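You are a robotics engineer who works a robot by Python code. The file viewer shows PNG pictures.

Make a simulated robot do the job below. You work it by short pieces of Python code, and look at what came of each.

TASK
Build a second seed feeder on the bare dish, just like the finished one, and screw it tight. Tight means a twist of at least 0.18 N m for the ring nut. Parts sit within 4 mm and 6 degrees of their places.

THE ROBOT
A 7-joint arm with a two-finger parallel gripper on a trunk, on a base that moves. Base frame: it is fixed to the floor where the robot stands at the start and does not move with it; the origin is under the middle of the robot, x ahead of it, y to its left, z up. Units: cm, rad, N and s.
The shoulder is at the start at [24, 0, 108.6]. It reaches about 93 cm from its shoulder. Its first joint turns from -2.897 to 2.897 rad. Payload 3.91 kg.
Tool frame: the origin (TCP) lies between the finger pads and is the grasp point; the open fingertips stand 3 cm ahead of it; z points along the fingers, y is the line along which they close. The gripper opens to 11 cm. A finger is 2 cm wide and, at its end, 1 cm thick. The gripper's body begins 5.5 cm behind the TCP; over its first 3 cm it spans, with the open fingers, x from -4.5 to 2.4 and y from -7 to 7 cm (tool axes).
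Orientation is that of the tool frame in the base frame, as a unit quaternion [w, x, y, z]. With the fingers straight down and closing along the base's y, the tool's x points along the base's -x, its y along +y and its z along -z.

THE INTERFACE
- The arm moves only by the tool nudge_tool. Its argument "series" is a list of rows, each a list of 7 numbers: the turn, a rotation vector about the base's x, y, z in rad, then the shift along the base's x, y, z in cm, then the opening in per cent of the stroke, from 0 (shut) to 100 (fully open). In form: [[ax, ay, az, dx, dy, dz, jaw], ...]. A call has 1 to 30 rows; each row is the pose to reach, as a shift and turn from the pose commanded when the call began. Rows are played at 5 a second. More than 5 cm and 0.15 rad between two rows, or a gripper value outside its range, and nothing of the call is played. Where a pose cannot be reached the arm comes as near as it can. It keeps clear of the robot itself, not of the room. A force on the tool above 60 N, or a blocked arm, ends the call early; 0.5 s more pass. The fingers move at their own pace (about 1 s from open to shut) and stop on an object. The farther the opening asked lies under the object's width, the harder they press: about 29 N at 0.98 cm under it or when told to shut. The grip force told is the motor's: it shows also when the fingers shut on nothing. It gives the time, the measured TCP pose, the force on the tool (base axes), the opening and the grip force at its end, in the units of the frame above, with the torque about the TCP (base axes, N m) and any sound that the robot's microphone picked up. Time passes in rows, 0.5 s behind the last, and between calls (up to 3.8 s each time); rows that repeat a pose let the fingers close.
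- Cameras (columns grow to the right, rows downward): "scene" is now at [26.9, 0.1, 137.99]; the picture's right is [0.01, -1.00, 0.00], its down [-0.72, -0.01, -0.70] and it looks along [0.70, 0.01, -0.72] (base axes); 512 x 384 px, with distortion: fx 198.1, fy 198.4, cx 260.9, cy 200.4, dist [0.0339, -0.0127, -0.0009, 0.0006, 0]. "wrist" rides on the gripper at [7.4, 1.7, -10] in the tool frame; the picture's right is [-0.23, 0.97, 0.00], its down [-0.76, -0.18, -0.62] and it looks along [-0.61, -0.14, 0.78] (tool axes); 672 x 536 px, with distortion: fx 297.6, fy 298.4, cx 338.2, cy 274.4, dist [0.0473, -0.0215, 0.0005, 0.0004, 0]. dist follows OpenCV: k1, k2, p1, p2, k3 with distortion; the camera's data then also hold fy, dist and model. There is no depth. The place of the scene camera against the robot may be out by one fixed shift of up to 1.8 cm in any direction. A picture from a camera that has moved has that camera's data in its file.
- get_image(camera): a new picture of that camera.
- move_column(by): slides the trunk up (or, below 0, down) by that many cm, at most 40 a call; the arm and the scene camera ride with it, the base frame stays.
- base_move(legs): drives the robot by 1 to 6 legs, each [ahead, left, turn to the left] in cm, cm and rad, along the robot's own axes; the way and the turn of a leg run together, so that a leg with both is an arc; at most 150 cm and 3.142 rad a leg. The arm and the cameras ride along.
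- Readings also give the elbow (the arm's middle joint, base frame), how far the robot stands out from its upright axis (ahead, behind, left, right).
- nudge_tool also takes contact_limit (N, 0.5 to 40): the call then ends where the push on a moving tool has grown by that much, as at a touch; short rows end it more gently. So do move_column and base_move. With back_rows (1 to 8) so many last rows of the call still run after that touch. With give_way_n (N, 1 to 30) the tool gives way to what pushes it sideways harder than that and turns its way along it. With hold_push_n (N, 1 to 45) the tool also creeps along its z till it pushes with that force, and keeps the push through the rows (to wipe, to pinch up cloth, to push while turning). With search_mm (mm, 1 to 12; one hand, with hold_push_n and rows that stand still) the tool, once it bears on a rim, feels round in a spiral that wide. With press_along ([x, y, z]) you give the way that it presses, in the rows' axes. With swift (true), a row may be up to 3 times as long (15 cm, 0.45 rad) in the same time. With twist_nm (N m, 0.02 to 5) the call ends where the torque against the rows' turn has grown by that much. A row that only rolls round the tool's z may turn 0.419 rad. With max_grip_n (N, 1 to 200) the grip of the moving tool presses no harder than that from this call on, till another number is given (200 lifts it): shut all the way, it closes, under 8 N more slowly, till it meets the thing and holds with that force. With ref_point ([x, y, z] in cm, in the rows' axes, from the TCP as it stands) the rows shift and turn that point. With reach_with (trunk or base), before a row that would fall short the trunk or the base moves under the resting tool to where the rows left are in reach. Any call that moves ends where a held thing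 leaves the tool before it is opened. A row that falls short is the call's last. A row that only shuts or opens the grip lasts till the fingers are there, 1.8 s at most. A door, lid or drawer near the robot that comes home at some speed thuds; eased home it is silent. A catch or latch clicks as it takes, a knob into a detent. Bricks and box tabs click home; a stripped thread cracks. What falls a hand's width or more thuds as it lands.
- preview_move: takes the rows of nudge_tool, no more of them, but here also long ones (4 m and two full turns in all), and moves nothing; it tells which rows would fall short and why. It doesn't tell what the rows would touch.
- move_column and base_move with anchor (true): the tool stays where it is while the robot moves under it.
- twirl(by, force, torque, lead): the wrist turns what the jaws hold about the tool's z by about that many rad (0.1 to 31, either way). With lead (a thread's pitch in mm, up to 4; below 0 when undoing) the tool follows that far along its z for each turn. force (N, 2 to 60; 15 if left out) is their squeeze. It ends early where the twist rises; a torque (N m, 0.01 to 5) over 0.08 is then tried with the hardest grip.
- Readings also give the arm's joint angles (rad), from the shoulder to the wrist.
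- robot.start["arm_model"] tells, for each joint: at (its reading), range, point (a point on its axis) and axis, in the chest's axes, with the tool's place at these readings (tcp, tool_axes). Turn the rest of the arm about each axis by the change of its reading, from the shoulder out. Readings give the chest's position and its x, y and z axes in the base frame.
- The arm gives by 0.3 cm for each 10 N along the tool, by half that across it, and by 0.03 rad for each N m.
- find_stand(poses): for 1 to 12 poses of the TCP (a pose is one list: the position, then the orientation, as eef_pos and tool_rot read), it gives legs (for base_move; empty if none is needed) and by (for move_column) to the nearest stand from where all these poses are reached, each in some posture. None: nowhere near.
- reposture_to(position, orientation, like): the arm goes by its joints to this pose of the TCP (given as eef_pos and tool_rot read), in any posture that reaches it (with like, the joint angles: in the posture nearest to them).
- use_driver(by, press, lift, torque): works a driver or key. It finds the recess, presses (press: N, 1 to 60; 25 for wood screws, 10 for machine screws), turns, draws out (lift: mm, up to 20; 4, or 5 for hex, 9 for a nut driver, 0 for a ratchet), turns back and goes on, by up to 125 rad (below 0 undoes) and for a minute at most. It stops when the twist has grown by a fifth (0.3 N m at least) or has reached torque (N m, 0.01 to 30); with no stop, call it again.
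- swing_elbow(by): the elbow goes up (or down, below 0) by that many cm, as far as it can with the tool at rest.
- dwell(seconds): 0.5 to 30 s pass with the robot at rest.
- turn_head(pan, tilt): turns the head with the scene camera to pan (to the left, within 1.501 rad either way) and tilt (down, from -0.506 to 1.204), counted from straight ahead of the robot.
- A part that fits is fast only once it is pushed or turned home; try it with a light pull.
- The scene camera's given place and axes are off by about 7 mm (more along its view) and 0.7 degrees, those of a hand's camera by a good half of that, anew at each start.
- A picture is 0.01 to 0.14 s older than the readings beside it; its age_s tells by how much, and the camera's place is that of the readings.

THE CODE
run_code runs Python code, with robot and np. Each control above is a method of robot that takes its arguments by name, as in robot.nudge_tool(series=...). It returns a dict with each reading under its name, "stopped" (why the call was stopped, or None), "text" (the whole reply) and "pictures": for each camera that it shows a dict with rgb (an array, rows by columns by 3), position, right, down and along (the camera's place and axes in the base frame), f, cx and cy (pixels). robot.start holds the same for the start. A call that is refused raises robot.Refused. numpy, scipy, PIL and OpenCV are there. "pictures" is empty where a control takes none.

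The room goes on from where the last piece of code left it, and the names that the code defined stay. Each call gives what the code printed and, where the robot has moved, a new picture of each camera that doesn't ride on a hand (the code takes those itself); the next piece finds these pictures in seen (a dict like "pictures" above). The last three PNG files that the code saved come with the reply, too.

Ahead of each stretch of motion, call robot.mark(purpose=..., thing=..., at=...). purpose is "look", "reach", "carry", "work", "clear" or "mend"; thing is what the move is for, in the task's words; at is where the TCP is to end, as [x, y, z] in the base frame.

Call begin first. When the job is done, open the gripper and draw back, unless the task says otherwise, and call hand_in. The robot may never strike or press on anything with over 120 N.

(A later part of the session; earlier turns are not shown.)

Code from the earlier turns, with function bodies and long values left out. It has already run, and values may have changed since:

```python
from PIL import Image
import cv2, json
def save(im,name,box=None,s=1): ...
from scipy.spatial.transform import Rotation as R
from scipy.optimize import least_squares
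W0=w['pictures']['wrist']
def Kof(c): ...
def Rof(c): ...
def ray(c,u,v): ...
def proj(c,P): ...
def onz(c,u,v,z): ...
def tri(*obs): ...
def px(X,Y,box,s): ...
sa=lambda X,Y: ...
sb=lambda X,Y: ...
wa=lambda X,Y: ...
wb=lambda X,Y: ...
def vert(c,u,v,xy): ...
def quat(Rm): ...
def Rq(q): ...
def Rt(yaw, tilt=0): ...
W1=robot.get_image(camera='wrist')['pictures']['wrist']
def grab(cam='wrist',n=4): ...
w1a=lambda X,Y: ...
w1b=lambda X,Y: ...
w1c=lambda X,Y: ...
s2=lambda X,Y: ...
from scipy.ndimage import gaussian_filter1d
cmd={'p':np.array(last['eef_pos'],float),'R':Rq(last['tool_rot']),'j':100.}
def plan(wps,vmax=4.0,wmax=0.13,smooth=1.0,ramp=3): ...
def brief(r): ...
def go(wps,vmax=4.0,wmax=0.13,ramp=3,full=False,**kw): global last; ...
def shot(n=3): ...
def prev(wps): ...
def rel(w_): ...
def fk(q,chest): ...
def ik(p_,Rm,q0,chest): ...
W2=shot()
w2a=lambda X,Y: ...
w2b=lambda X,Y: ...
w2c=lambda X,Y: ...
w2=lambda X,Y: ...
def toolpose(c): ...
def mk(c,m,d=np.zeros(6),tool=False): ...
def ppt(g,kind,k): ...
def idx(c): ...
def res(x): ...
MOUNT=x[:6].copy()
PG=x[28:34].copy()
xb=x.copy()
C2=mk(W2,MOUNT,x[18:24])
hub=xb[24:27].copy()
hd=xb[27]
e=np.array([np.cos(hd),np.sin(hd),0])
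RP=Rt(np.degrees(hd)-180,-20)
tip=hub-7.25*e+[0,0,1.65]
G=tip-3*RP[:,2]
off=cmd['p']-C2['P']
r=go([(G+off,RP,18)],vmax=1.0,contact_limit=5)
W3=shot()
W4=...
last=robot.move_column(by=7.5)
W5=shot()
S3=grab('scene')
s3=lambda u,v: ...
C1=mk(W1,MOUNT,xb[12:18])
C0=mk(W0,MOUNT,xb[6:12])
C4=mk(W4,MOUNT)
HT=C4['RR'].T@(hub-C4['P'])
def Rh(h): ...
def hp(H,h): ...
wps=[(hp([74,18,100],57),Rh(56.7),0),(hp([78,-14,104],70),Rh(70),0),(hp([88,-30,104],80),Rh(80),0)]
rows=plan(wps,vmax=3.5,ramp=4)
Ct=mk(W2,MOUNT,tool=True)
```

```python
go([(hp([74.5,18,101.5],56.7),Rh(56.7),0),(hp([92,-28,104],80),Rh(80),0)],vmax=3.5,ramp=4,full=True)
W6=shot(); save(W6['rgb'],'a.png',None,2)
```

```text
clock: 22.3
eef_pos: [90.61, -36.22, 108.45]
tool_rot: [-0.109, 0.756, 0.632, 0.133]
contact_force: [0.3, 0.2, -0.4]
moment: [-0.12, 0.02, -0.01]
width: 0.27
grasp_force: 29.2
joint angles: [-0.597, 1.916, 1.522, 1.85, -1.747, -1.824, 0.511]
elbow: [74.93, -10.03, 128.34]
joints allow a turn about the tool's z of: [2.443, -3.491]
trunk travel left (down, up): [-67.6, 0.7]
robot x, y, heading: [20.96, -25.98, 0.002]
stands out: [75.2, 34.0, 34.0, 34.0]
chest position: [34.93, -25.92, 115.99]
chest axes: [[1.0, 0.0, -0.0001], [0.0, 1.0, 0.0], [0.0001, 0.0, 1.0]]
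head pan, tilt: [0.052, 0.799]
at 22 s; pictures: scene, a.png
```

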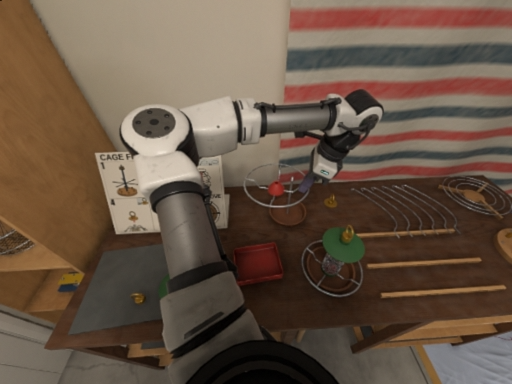

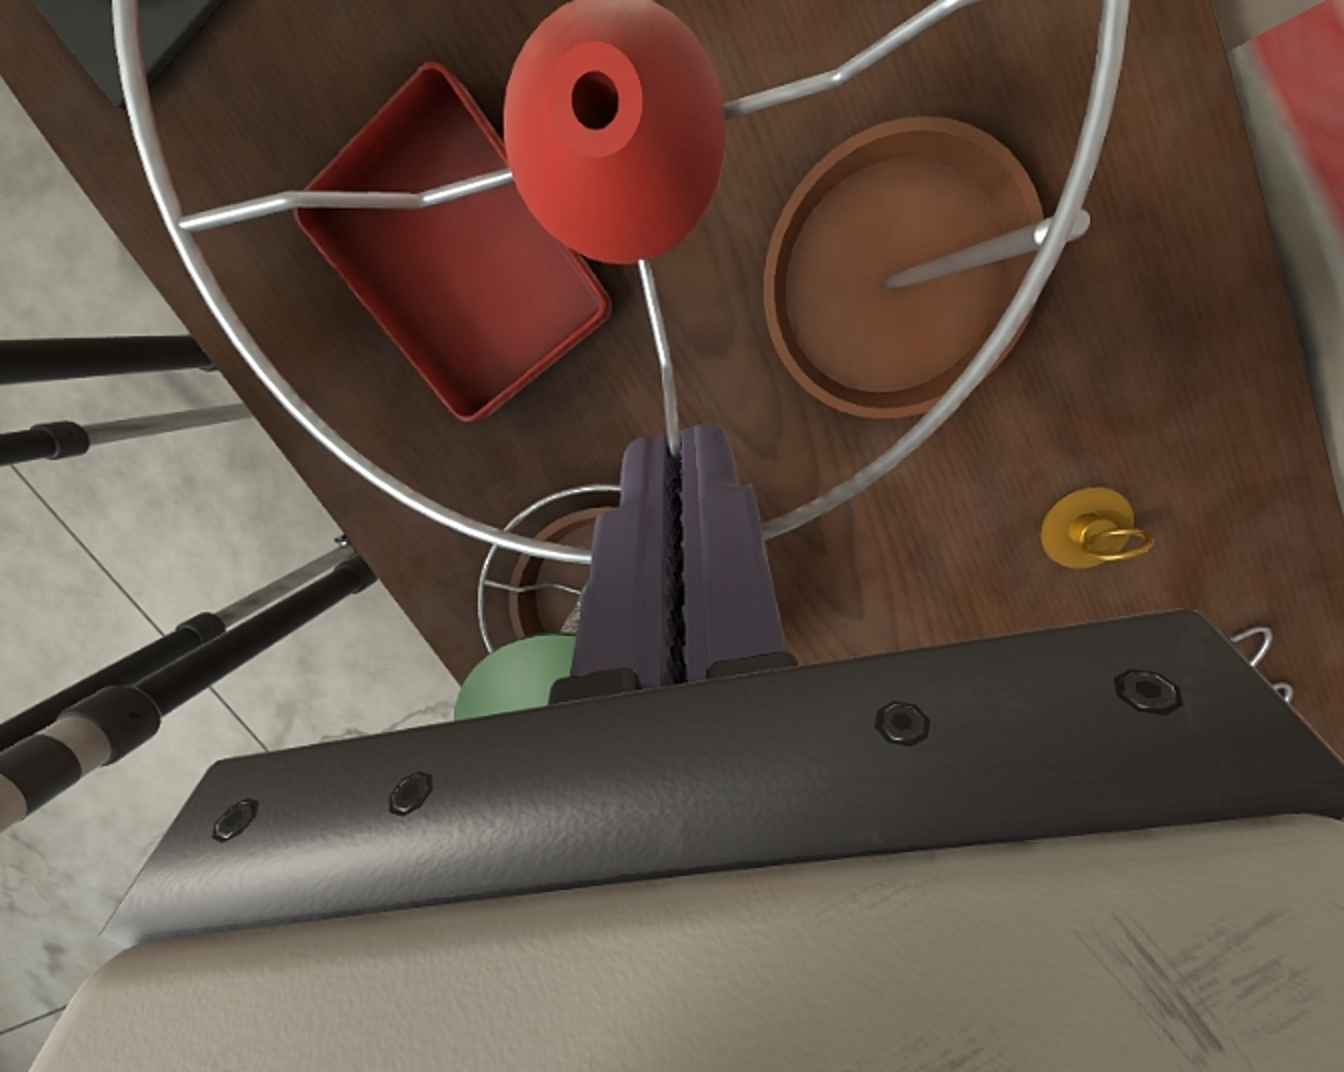

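```python
save(W6['rgb'],'a.png',(370,45,570,215),6)
save(W6['rgb'],'b.png',(495,90,560,140),16)
```

```text
at 22 s; pictures: a.png, b.png
```

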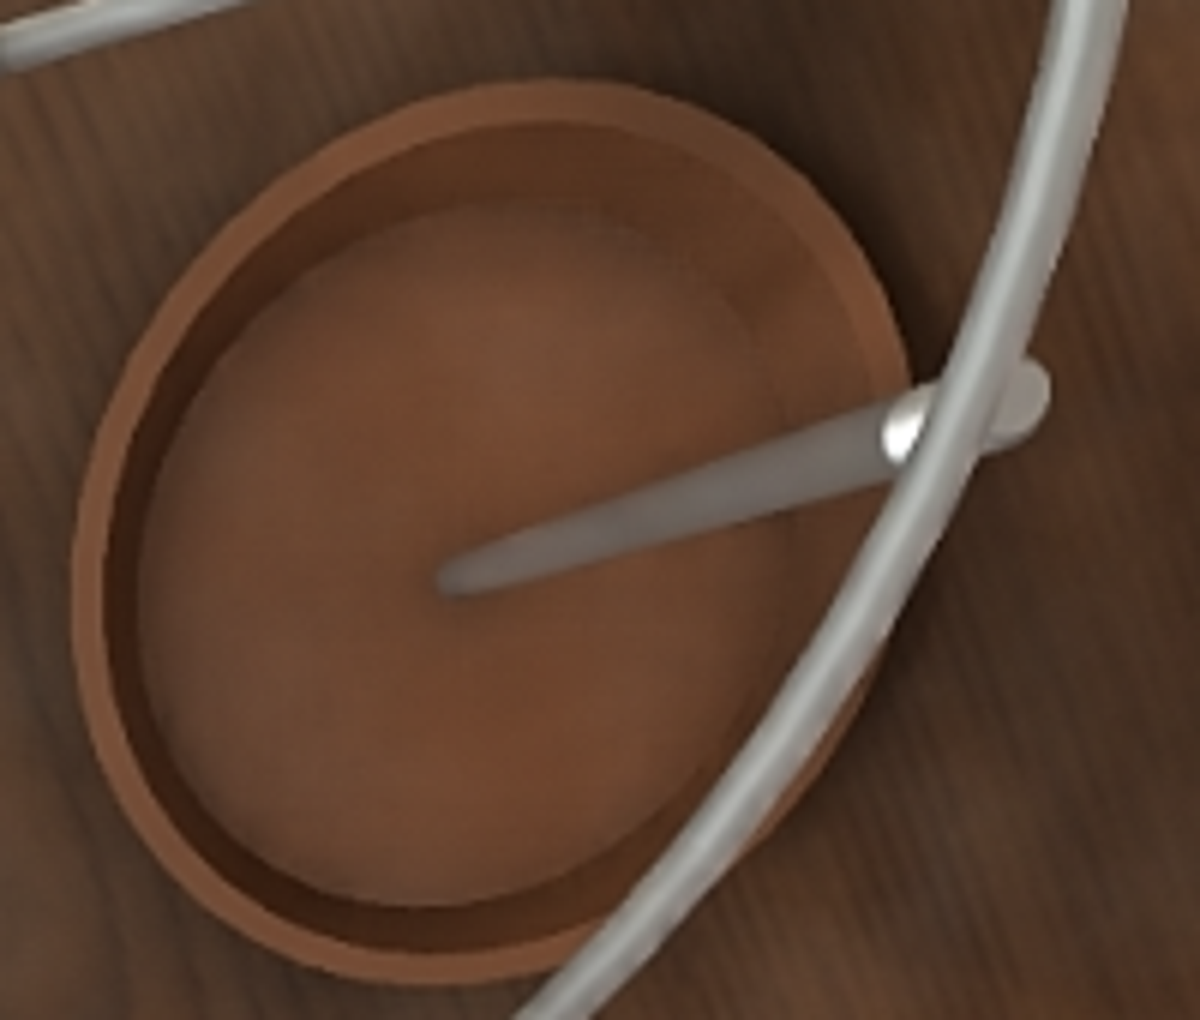

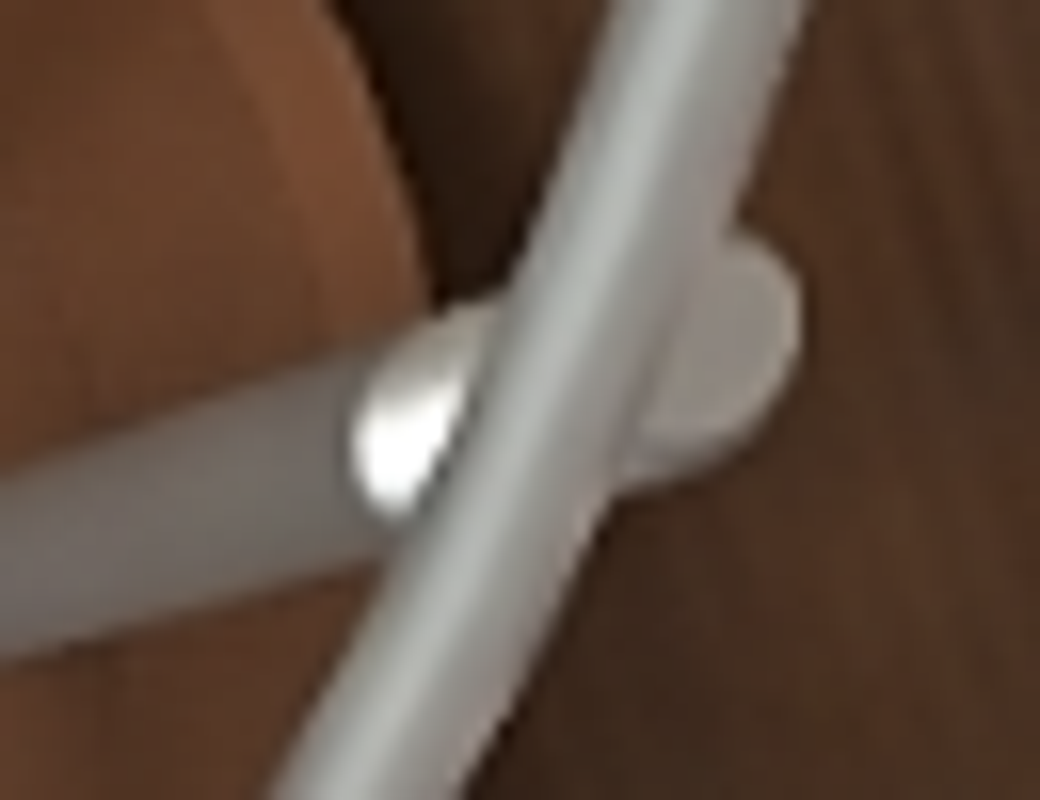

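```python
C6=mk(W6,MOUNT)
f6=px(457,581,(370,45),6); t6=px(720,335,(495,90),16)
foot,er=tri((C6,*f6),(C1,*w1b(1105,632)[1:])); print(foot,er)
top=vert(C6,*t6,foot[:2]); print(top)
print('thread start',vert(C6,*px(450,420,(495,90),16),foot[:2]))
print('rod dia',np.linalg.norm(vert(C6,*px(380,328,(495,90),16),foot[:2])-vert(C6,*px(380,552,(495,90),16),foot[:2])))
print(C6['P'],cmd['p']-C6['P'],R.from_matrix(C6['RR']@cmd['R'].T).as_rotvec())
for H in ([99.3,-32.5,102],[100,-31.5,102],[100,-31.5,101.5],[99.5,-33,101.5]):
    print([proj(Ct,Rh(80).T@(np.array(P)-hp(H,80)+off))*2 for P in (top,foot)])
```

```text
[102.919 -34.09   80.988] [0.1, 0.1]
[102.927 -34.02  100.544]
thread start [102.928 -34.007  98.717]
rod dia 0.8110070099498866
[ 90.633 -36.244 108.458] [0.02  0.108 0.252] [-0.004 -0.004 -0.006]
[array([[781.368, 159.922]]), array([[750.105, 260.793]])]
[array([[768.255, 214.882]]), array([[744.557, 284.47 ]])]
[array([[769.643, 210.933]]), array([[744.845, 283.682]])]
[array([[768.41 , 135.613]]), array([[743.867, 251.909]])]
at 22 s; pictures: none, as the robot has not moved
```

```python
go([(hp([100.2,-31.9,102],80),Rh(80),0)],vmax=2.5)
W7=shot(); save(W7['rgb'],'a.png',(240,0,480,220),5)
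save(W7['rgb'],'b.png',(350,80,415,160),14)
save(W7['rgb'],'c.png',(240,0,375,140),8)
```

```text
stop: None | t 23.9 pos [98.74, -40.15, 106.49] rot [-0.113, 0.752, 0.635, 0.135] F [-0.1, 0.4, -0.5] M [-0.12, 0.03, 0.0] w 0.27 g 28.8
at 24 s; pictures: scene, a.png, b.png, c.png
```

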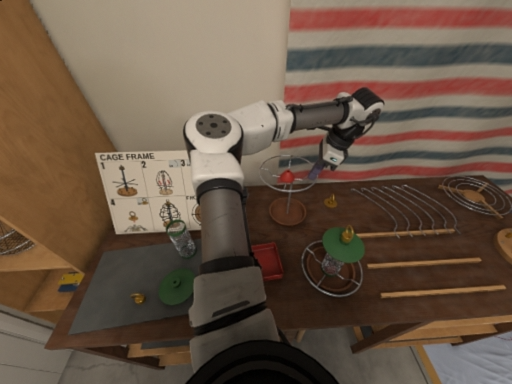

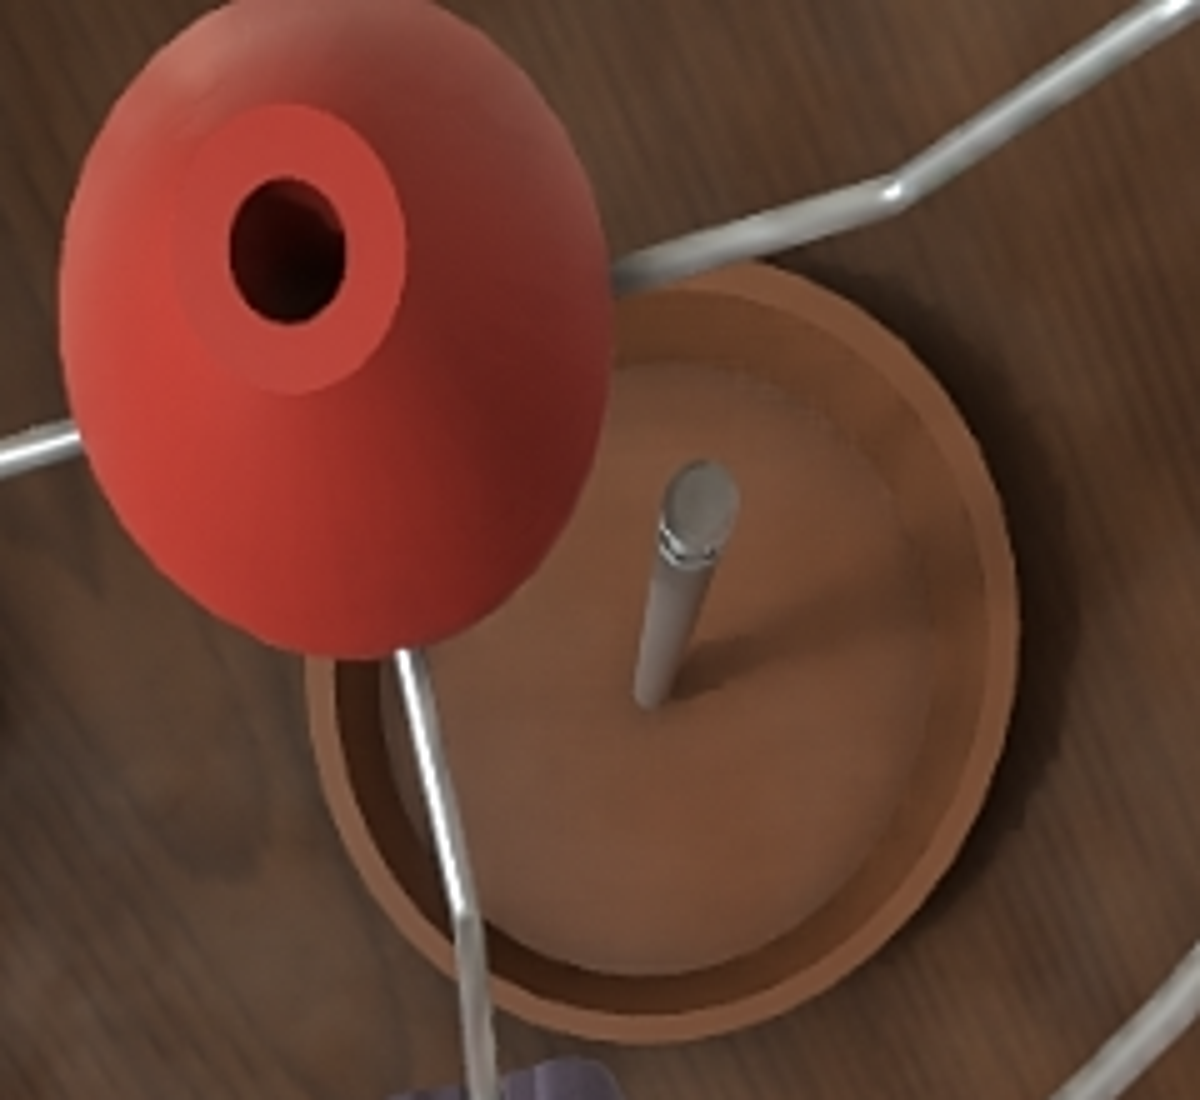

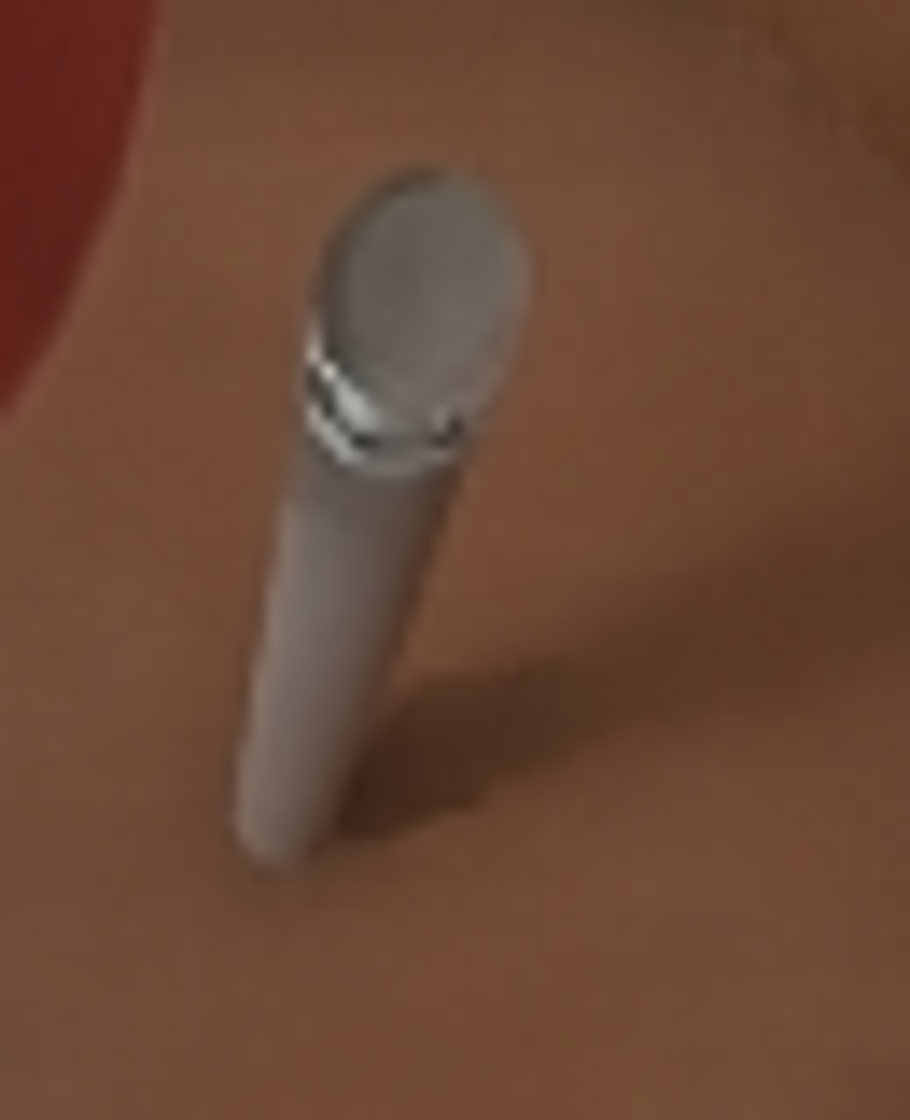

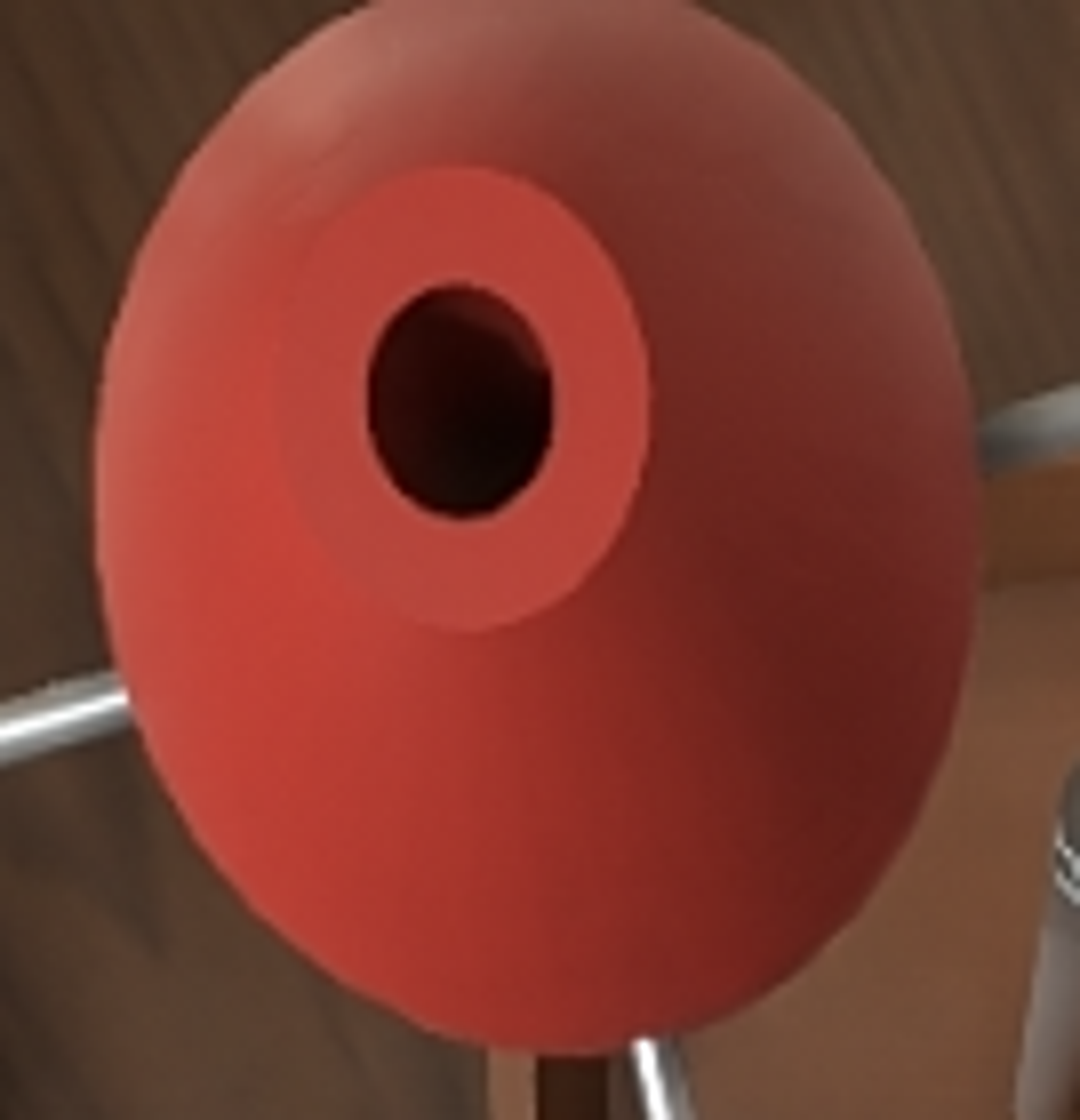

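```python
from scipy.ndimage import map_coordinates
def circ(cen,r_,a,n=(0,0,1)):
    n=np.array(n,float);n/=np.linalg.norm(n);u=np.cross([0,1,0],n);u/=np.linalg.norm(u);v=np.cross(n,u)
    return np.array(cen)+r_*(np.cos(a)[:,None]*u+np.sin(a)[:,None]*v)
def edges(c,cen,r_,n=(0,0,1),a=None,win=3,thr=4):
    a=np.linspace(0,2*np.pi,90,endpoint=False) if a is None else np.radians(a)
    p0=proj(c,circ(cen,r_,a,n));t=proj(c,circ(cen,r_,a+1e-3,n))-p0;t/=np.linalg.norm(t,axis=1)[:,None];nn=np.c_[t[:,1],-t[:,0]]
    s_=np.arange(-win,win+.01,.1);im=c['rgb'].astype(float);out=[]
    for p_,m_ in zip(p0,nn):
        q=p_+s_[:,None]*m_
        if q.min()<1 or q[:,0].max()>im.shape[1]-2 or q[:,1].max()>im.shape[0]-2: continue
        pr=np.array([map_coordinates(im[...,k],[q[:,1],q[:,0]],order=1) for k in range(3)])
        g=np.linalg.norm(gaussian_filter1d(pr,6,axis=1,order=1,mode='nearest'),axis=0)*10;i=g.argmax()
        if g[i]>thr and 5<i<len(s_)-6: out.append(q[i])
    return np.array(out)
def rays(c,uv):
    n=cv2.undistortPoints(np.array(uv,float)[:,None],Kof(c),np.array(c['dist'],float))[:,0]
    return np.c_[n,np.ones(len(n))]@Rof(c).T
def cres(c,uv,cen,r_,n=(0,0,1)):
    n=np.array(n,float);d=rays(c,uv);o=np.array(c['position']);t=((np.array(cen)-o)@n)/(d@n)
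    return (np.linalg.norm(o+d*t[:,None]-cen,axis=1)-r_)*c['f']/t
def fitc(Cs,cen,r_,n=(0,0,1),fixz=False,fixr=False,a=None,win=3,thr=4):
    x_=np.r_[cen,r_].astype(float);x0=x_.copy()
    for w_ in (win,min(win,2.5),2):
        E=[edges(c,x_[:3],x_[3],n,a[i] if a is not None else None,w_,thr) for i,c in enumerate(Cs)]
        f=lambda x:np.r_[np.concatenate([cres(c,e_,x[:3],x[3],n) for c,e_ in zip(Cs,E)]),np.repeat((x[2]-x0[2])*1e3*fixz,50),np.repeat((x[3]-x0[3])*1e3*fixr,50)]
        s=least_squares(f,x_,loss='soft_l1',f_scale=.25);x_=s.x
    return x_,np.median(np.abs(s.fun[:-100])).round(2),[len(e_) for e_ in E]
C7=mk(W7,MOUNT);C3=mk(W3,MOUNT)
print('hole',fitc([C2,C3],hub+[0,0,2.74],.45))
print('hole+',fitc([C1,C2,C3],hub+[0,0,2.74],.45))
print('base',fitc([C2,C3],hub+[0,0,.3],2.5))
print('base+',fitc([C1,C2,C3],hub+[0,0,.3],2.5))
H7=C7['P']+C7['RR']@HT;print(H7)
print('hole7',fitc([C7],H7+[0,0,2.74],.45,fixz=True),'base7',fitc([C7],H7+[0,0,.3],2.5,fixz=True))
print('hole3',fitc([C3],hub+[0,0,2.74],.45,fixz=True),'base3',fitc([C3],hub+[0,0,.3],2.5,fixz=True))
t7=px(437,272,(350,80),14);f7=px(282,815,(350,80),14)
print('top',tri((C6,*t6),(C7,*t7)),'foot',tri((C6,*f6),(C7,*f7)),tri((C6,*f6),(C7,*f7),(C1,*w1b(1105,632)[1:])))
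print('rim',fitc([C6,C7],[102.92,-34.05,83],7.35,win=3),fitc([C7],[102.92,-34.05,83],7.35,fixz=True))
print(C7['P'],cmd['p']-C7['P'],R.from_matrix(C7['RR']@cmd['R'].T).as_rotvec(),last['elbow'])
```

```text
hole (array([74.725, 20.046, 82.224,  0.493]), np.float64(0.16), [90, 90])
hole+ (array([74.592, 19.613, 83.481,  0.453]), np.float64(0.32), [90, 90, 90])
base (array([74.634, 19.752, 80.829,  2.596]), np.float64(0.42), [90, 78])
base+ (array([74.629, 19.731, 80.903,  2.59 ]), np.float64(0.51), [90, 88, 78])
[100.124 -32.002 102.058]
hole7 (array([100.173, -32.003, 104.798,   0.452]), np.float64(0.09), [90]) base7 (array([100.152, -31.879, 102.358,   2.553]), np.float64(0.42), [78])
hole3 (array([74.599, 19.57 , 83.587,  0.453]), np.float64(0.08), [90]) base3 (array([74.624, 19.666, 81.147,  2.553]), np.float64(0.43), [78])
top (array([103.066, -34.029, 100.283]), [0.01, 0.01]) foot (array([102.955, -33.982,  81.192]), [0.03, 0.03]) (array([102.928, -34.034,  81.021]), [0.06, 0.11, 0.16])
rim (array([103.017, -33.959,  82.654,   7.564]), np.float64(0.14), [88, 70]) (array([102.993, -33.958,  83.   ,   7.516]), np.float64(0.09), [71])
[ 98.784 -40.207 106.532] [0.069 0.172 0.178] [ 0.004 -0.002  0.004] [78.26, -16.47, 126.41]
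at 24 s; pictures: none, as the robot has not moved
```

```python
HT=C7['RR'].T@(np.array([100.173,-32.0,102.058])-C7['P'])
ROD=np.array([103.03,-34.02])
def hubnow(c):
    p_,Rm=toolpose(c); return p_+Rm@HT
p1=cmd['p']+np.r_[ROD-[100.173,-32.0],-0.9]
go([(p1,Rh(80),0)],vmax=1.3)
c=shot(1);h=hubnow(c);print('hub',h)
p2=cmd['p']+np.r_[ROD-h[:2],-0.5]
r=go([(p2,Rh(80),0),(p2+[0,0,-4.2],Rh(80),0)],vmax=0.3,ramp=2,contact_limit=2.5)
W8=shot();print('hub',hubnow(W8),last['elbow']); save(W8['rgb'],'a.png',(200,0,440,220),5)
```

```text
stop: None | t 25.4 pos [101.73, -42.1, 105.65] rot [-0.113, 0.752, 0.635, 0.135] F [0.1, -0.3, -1.3] M [-0.12, 0.02, 0.01] w 0.27 g 29.6
hub [103.121 -33.82  101.12 ]
stop: None | t 29.1 pos [101.63, -42.28, 101.02] rot [-0.113, 0.752, 0.635, 0.135] F [-0.8, 1.2, -0.7] M [-0.07, 0.03, 0.01] w 0.27 g 28.7
hub [103.058 -34.082  96.535] [79.93, -19.68, 123.28]
at 29 s; pictures: scene, a.png
```

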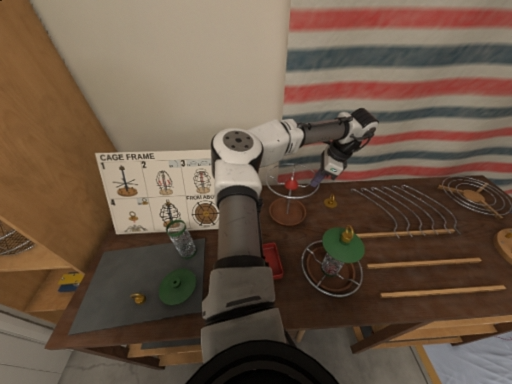

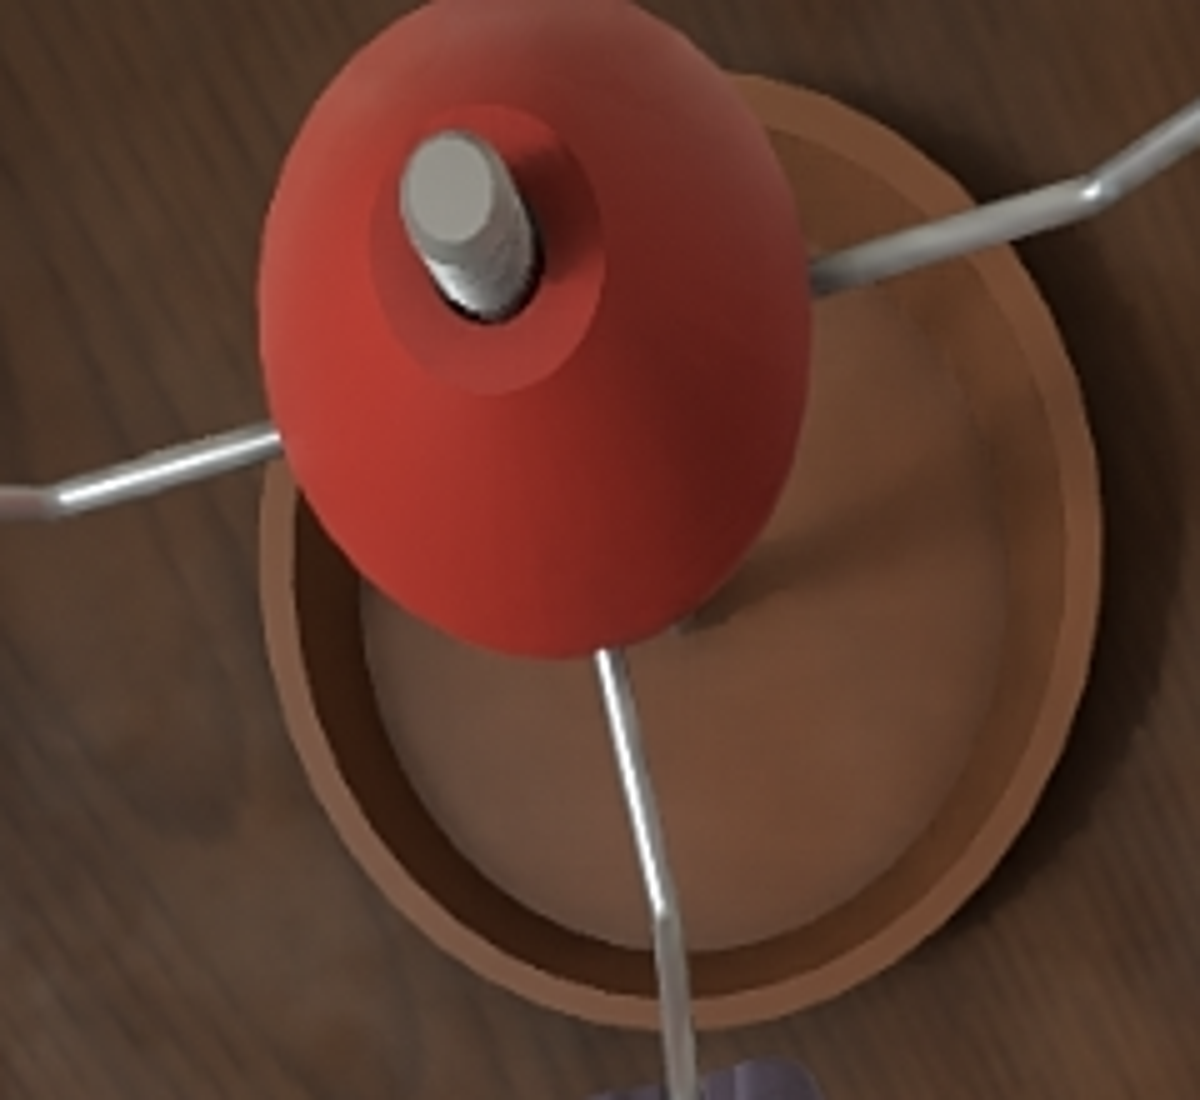

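```python
h=hubnow(W8)
p1=cmd['p']+[-0.08,0.07,82.6-h[2]]; p2=p1+[0,0,-1.4]
r=go([(p1,Rh(80),0,0.7),(p2,Rh(80),0,0.2)],ramp=2,contact_limit=3,full=True)
W9=shot();print('hub',hubnow(W9)); save(W9['rgb'],'a.png',None,2)
```

```text
clock: 36.8
eef_pos: [101.46, -42.18, 85.59]
tool_rot: [-0.112, 0.753, 0.634, 0.135]
contact_force: [0.4, 0.3, -1.3]
moment: [-0.07, -0.01, -0.09]
width: 0.27
grasp_force: 29.2
joint angles: [-0.246, 1.576, 1.873, 1.333, -1.433, -1.559, 0.635]
elbow: [80.74, -20.35, 114.8]
joints allow a turn about the tool's z of: [2.269, -3.665]
trunk travel left (down, up): [-67.6, 0.7]
robot x, y, heading: [20.96, -25.98, 0.002]
stands out: [86.1, 34.0, 34.0, 34.0]
chest position: [34.96, -25.88, 115.86]
chest axes: [[1.0, 0.0, -0.0001], [0.0, 1.0, -0.0001], [0.0001, 0.0001, 1.0]]
head pan, tilt: [0.052, 0.799]
hub [102.938 -34.023  81.114]
at 37 s; pictures: scene, a.png
```

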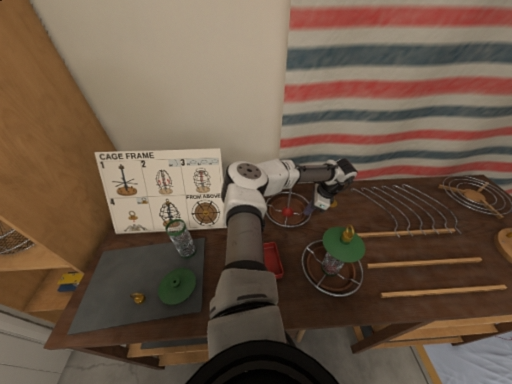

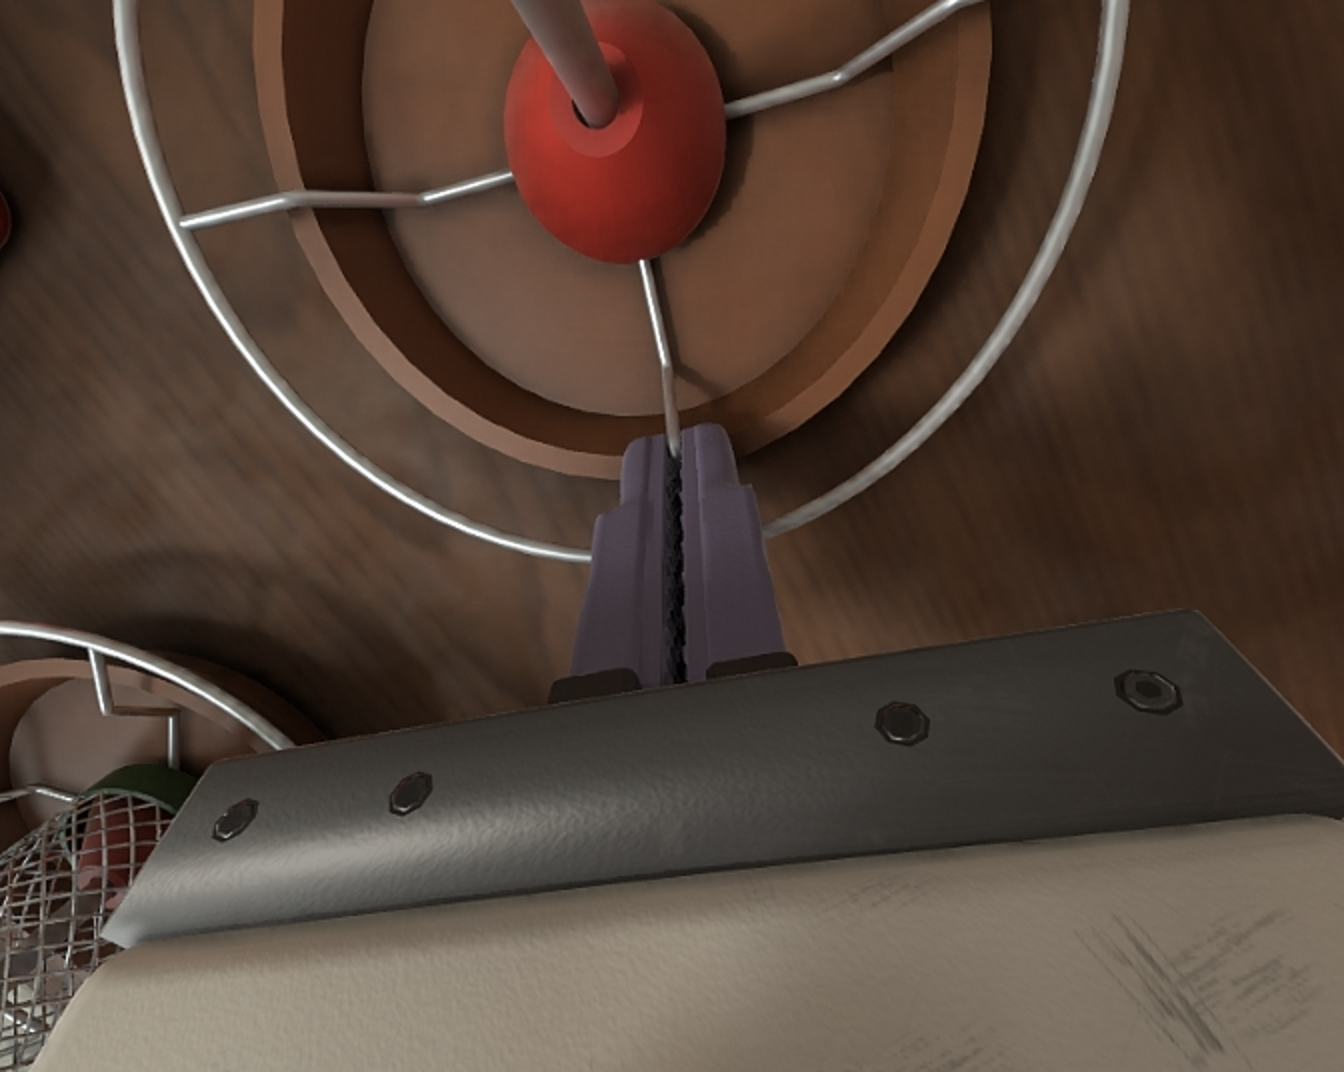

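```python
C8=mk(W8,MOUNT);C9=mk(W9,MOUNT)
print('rim',fitc([C6,C7,C8,C9],[103,-34,82.6],7.55,win=6))
print('rim9',fitc([C9],[103,-34,82.6],7.56,fixr=True,win=6))
print('floor',fitc([C6,C7,C8,C9],[103,-34,80.9],5.9,win=6))
print(onz(C9,*px(362,110,(0,0),2),80.9),onz(C9,*px(620,416,(0,0),2),80.9))
# tube
C5=mk(W5,MOUNT)
print('tube top',tri((C1,*w1c(617,1047)[1:]),sa(579,462)))
print('tube bottom',onz(C2,*px(1138,350,(0,0),2),80.85),onz(C2,*px(1240,236,(0,0),2),80.85),onz(C2,*px(1190,421,(0,0),2),80.85),onz(C1,*w1c(500,662)[1:],80.85),onz(C1,*w1c(403,750)[1:],80.85))
```

```text
rim (array([103.026, -33.962,  82.611,   7.576]), np.float64(0.2), [88, 70, 75, 46])
rim9 (array([103.004, -33.998,  82.615,   7.56 ]), np.float64(0.12), [46])
floor (array([103.016, -33.972,  81.032,   6.161]), np.float64(0.21), [72, 60, 58, 51])
[ 97.596 -30.862  80.9  ] [100.365 -39.594  80.9  ]
tube top (array([82.336,  1.913, 97.286]), [0.5, 0.5])
tube bottom [81.077  3.489 80.85 ] [84.878  4.249 80.85 ] [80.981  0.39  80.85 ] [80.516  2.16  80.85 ] [82.64  -0.967 80.85 ]
at 37 s; pictures: none, as the robot has not moved
```

```python
tb=fitc([C1,C2,C5],[83.5,1.9,80.85],2.95,a=[np.arange(110,280,4),np.arange(70,190,4),np.arange(60,180,4)],win=5,fixz=True);print(tb)
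tt=vert(C1,*w1c(617,1047)[1:],tb[0][:2]);print(tt)
robot.mark(purpose='clear',thing='perch ring',at=(cmd['p']-7*Rh(80)[:,2]).round(1).tolist())
def release(j,wps,**kw):
    global last
    cmd['j']=j; rows=[[0,0,0,0,0,0,j]]+plan(wps,**kw)
    last=r=robot.nudge_tool(series=rows)
    if r['stopped']: cmd.update(p=np.array(r['eef_pos'],float),R=Rq(r['tool_rot']))
    else: cmd.update(p=np.array(wps[-1][0],float),R=wps[-1][1],j=wps[-1][2])
    print(r['text']); return r
RV=lambda h:Rt(h-180,0)
r=release(18,[(cmd['p']-8*Rh(80)[:,2],Rh(80),25),([98,-42,107],Rt(85-180,-12),45)],vmax=3.5)
W10=shot(); save(W10['rgb'],'a.png',None,2)
if not r['stopped']:
    robot.mark(purpose='reach',thing='mesh tube',at=[round(tt[0],1),round(tt[1],1),96.5])
    go([([85,-2,106],RV(100),80),([tt[0]+.05,tt[1]+.1,102.5],RV(100),80)],vmax=4.5,full=True)
    W11=shot(); save(W11['rgb'],'b.png',None,2)
```

```text
(array([83.31 ,  1.924, 80.85 ,  2.688]), np.float64(0.35), [34, 26, 29])
[83.35   1.765 95.728]
clock: 39.7
eef_pos: [98.0, -42.13, 106.96]
tool_rot: [-0.072, 0.733, 0.672, 0.075]
contact_force: [0.7, 0.0, -0.2]
moment: [0.0, -0.01, 0.01]
width: 4.84
grasp_force: 0.1
joint angles: [-0.396, 1.834, 1.571, 1.497, -1.724, -1.77, 0.564]
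elbow: [78.51, -15.95, 125.67]
joints allow a turn about the tool's z of: [2.443, -3.665]
trunk travel left (down, up): [-67.6, 0.7]
robot x, y, heading: [20.96, -25.98, 0.002]
stands out: [82.7, 34.0, 34.0, 34.0]
chest position: [34.89, -26.09, 115.92]
chest axes: [[1.0, 0.0, -0.0001], [0.0, 1.0, 0.0], [0.0001, 0.0, 1.0]]
head pan, tilt: [0.052, 0.799]
clock: 42.7
eef_pos: [83.16, 2.0, 102.39]
tool_rot: [0.001, 0.642, 0.766, 0.0]
contact_force: [0.1, 0.4, 0.2]
moment: [-0.02, -0.01, 0.01]
width: 8.85
grasp_force: 0.1
joint angles: [-1.578, 1.641, 1.449, 1.894, -1.676, -1.663, 1.07]
elbow: [48.02, 9.94, 118.92]
joints allow a turn about the tool's z of: [1.92, -4.014]
trunk travel left (down, up): [-67.6, 0.7]
robot x, y, heading: [20.96, -25.98, 0.002]
stands out: [68.4, 34.0, 42.2, 34.0]
chest position: [34.98, -25.86, 116.16]
chest axes: [[1.0, 0.0, 0.0], [0.0, 1.0, 0.0], [0.0, 0.0, 1.0]]
head pan, tilt: [0.052, 0.799]
at 43 s; pictures: scene, a.png, b.png
```

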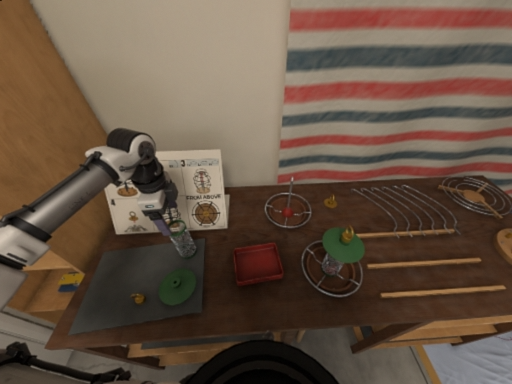

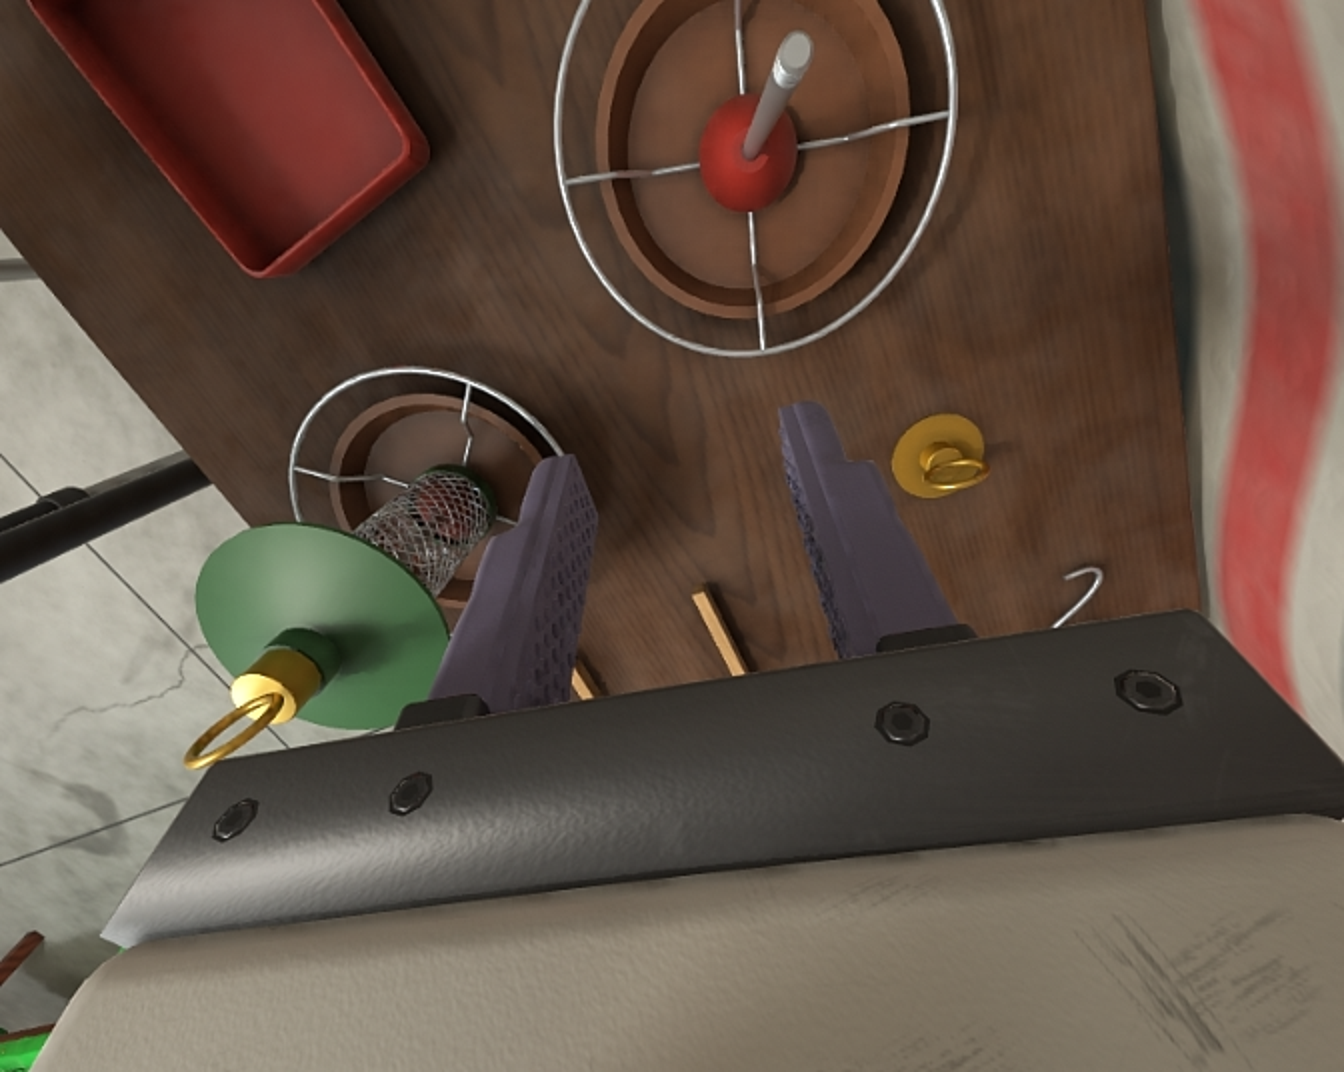

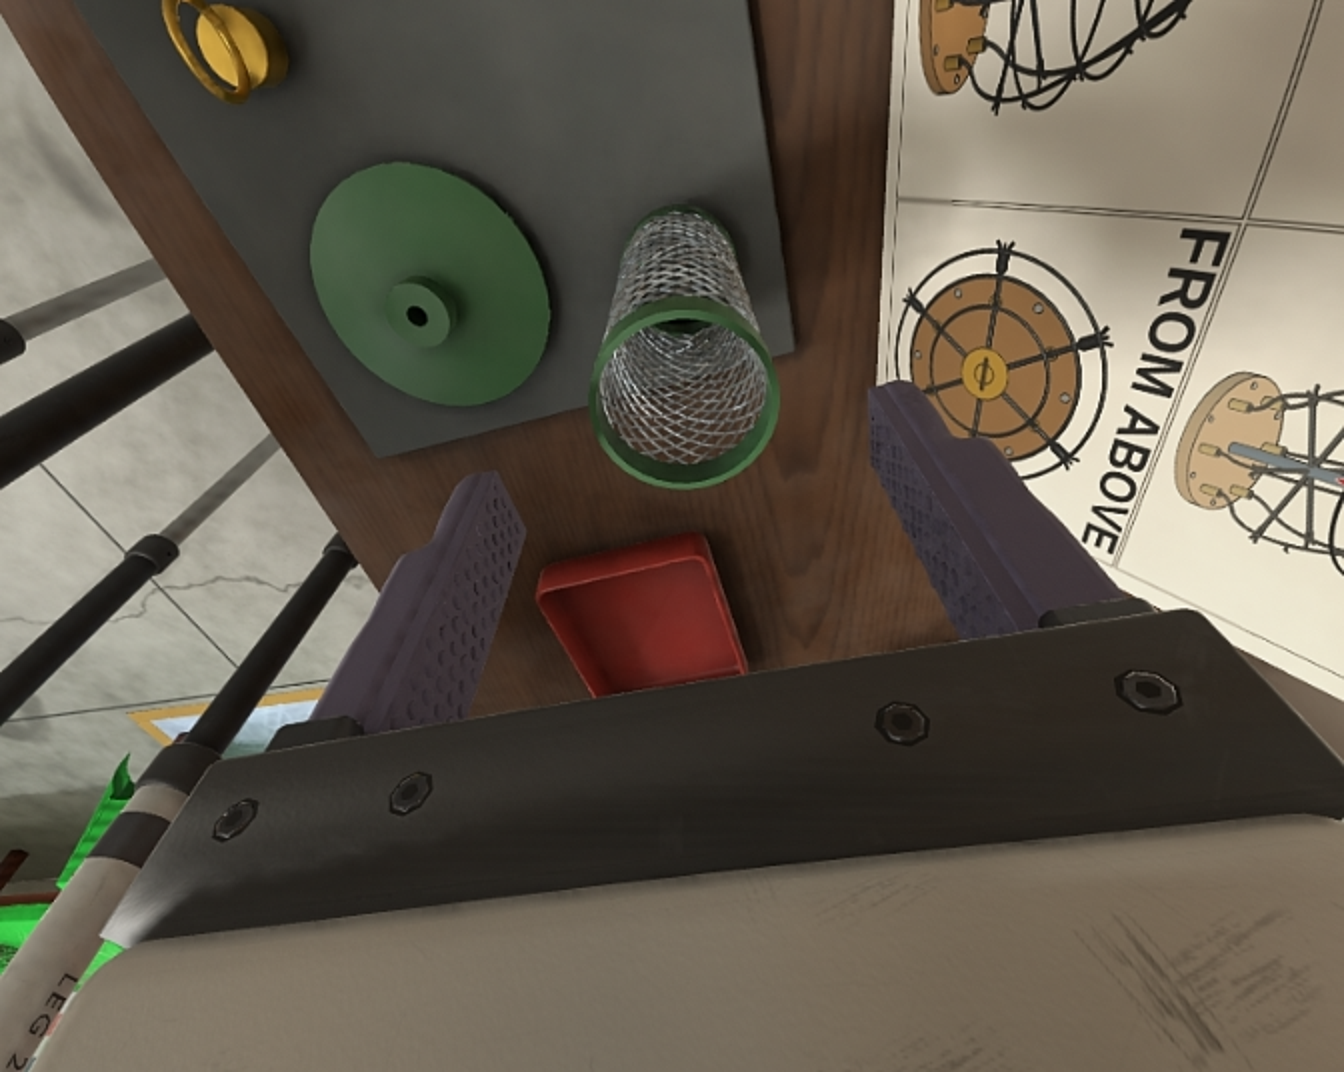

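```python
C10=mk(W10,MOUNT);C11=mk(W11,MOUNT)
t0,er=tri((C11,*px(684,399,(0,0),2)),(C1,*w1c(617,1047)[1:]));print(t0,er)
ft=fitc([C11,C1],t0,2.85,a=[np.arange(200,360,3),np.arange(-60,90,4)],win=4);print('tube top outer',ft)
print('roof hole',fitc([C1,C2,C11],[71.46,1.33,83.98],.45))
print('roof rim',fitc([C1,C2,C5,C11],[71.46,1.33,81.0],5.9,win=6,a=[np.arange(0,360,4),np.arange(-10,110,4),np.arange(-10,140,4),np.arange(0,360,4)]))
print('roof knob',fitc([C1,C11],[71.46,1.33,83.98],1.45,win=3,fixz=True))
print('dish rim',fitc([C10],[103.02,-33.97,82.61],7.57,fixz=True),'tip',onz(C10,*px(796,47,(0,0),2),100.4))
def over(c,curves,name,box,s):
    im=np.array(Image.fromarray(c['rgb']).crop(box).resize((int((box[2]-box[0])*s),int((box[3]-box[1])*s)),Image.BICUBIC))
    for P in curves:
        for q in (proj(c,P)+.5-box[:2])*s: cv2.circle(im,(int(q[0]),int(q[1])),2,(255,0,255),-1)
    Image.fromarray(im).save(name)
A=np.linspace(0,2*np.pi,36,endpoint=False)
over(C11,[circ(ft[0][:3],ft[0][3],A),circ(np.r_[ft[0][:2],80.85],ft[0][3],A)],'a.png',(270,90,420,260),6)
save(W11['rgb'],'b.png',(65,0,165,70),12)
save(W10['rgb'],'c.png',(80,170,300,400),5)
print(C11['P'],cmd['p']-C11['P'])
```

```text
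[83.372  1.868 95.59 ] [0.11, 0.11]
tube top outer (array([83.412,  1.888, 95.771,  2.748]), np.float64(0.44), [54, 36])
roof hole (array([71.439,  1.375, 84.085,  0.445]), np.float64(0.33), [90, 90, 90])
roof rim (array([71.407,  1.38 , 81.629,  5.514]), np.float64(0.37), [90, 26, 38, 90])
roof knob (array([71.368,  1.355, 83.98 ,  1.388]), np.float64(0.5), [90, 76])
dish rim (array([103.052, -34.022,  82.61 ,   7.582]), np.float64(0.1), [68]) tip [103.043 -34.028 100.4  ]
[ 83.223   1.957 102.371] [ 0.177 -0.092  0.129]
at 43 s; pictures: a.png, b.png, c.png
```

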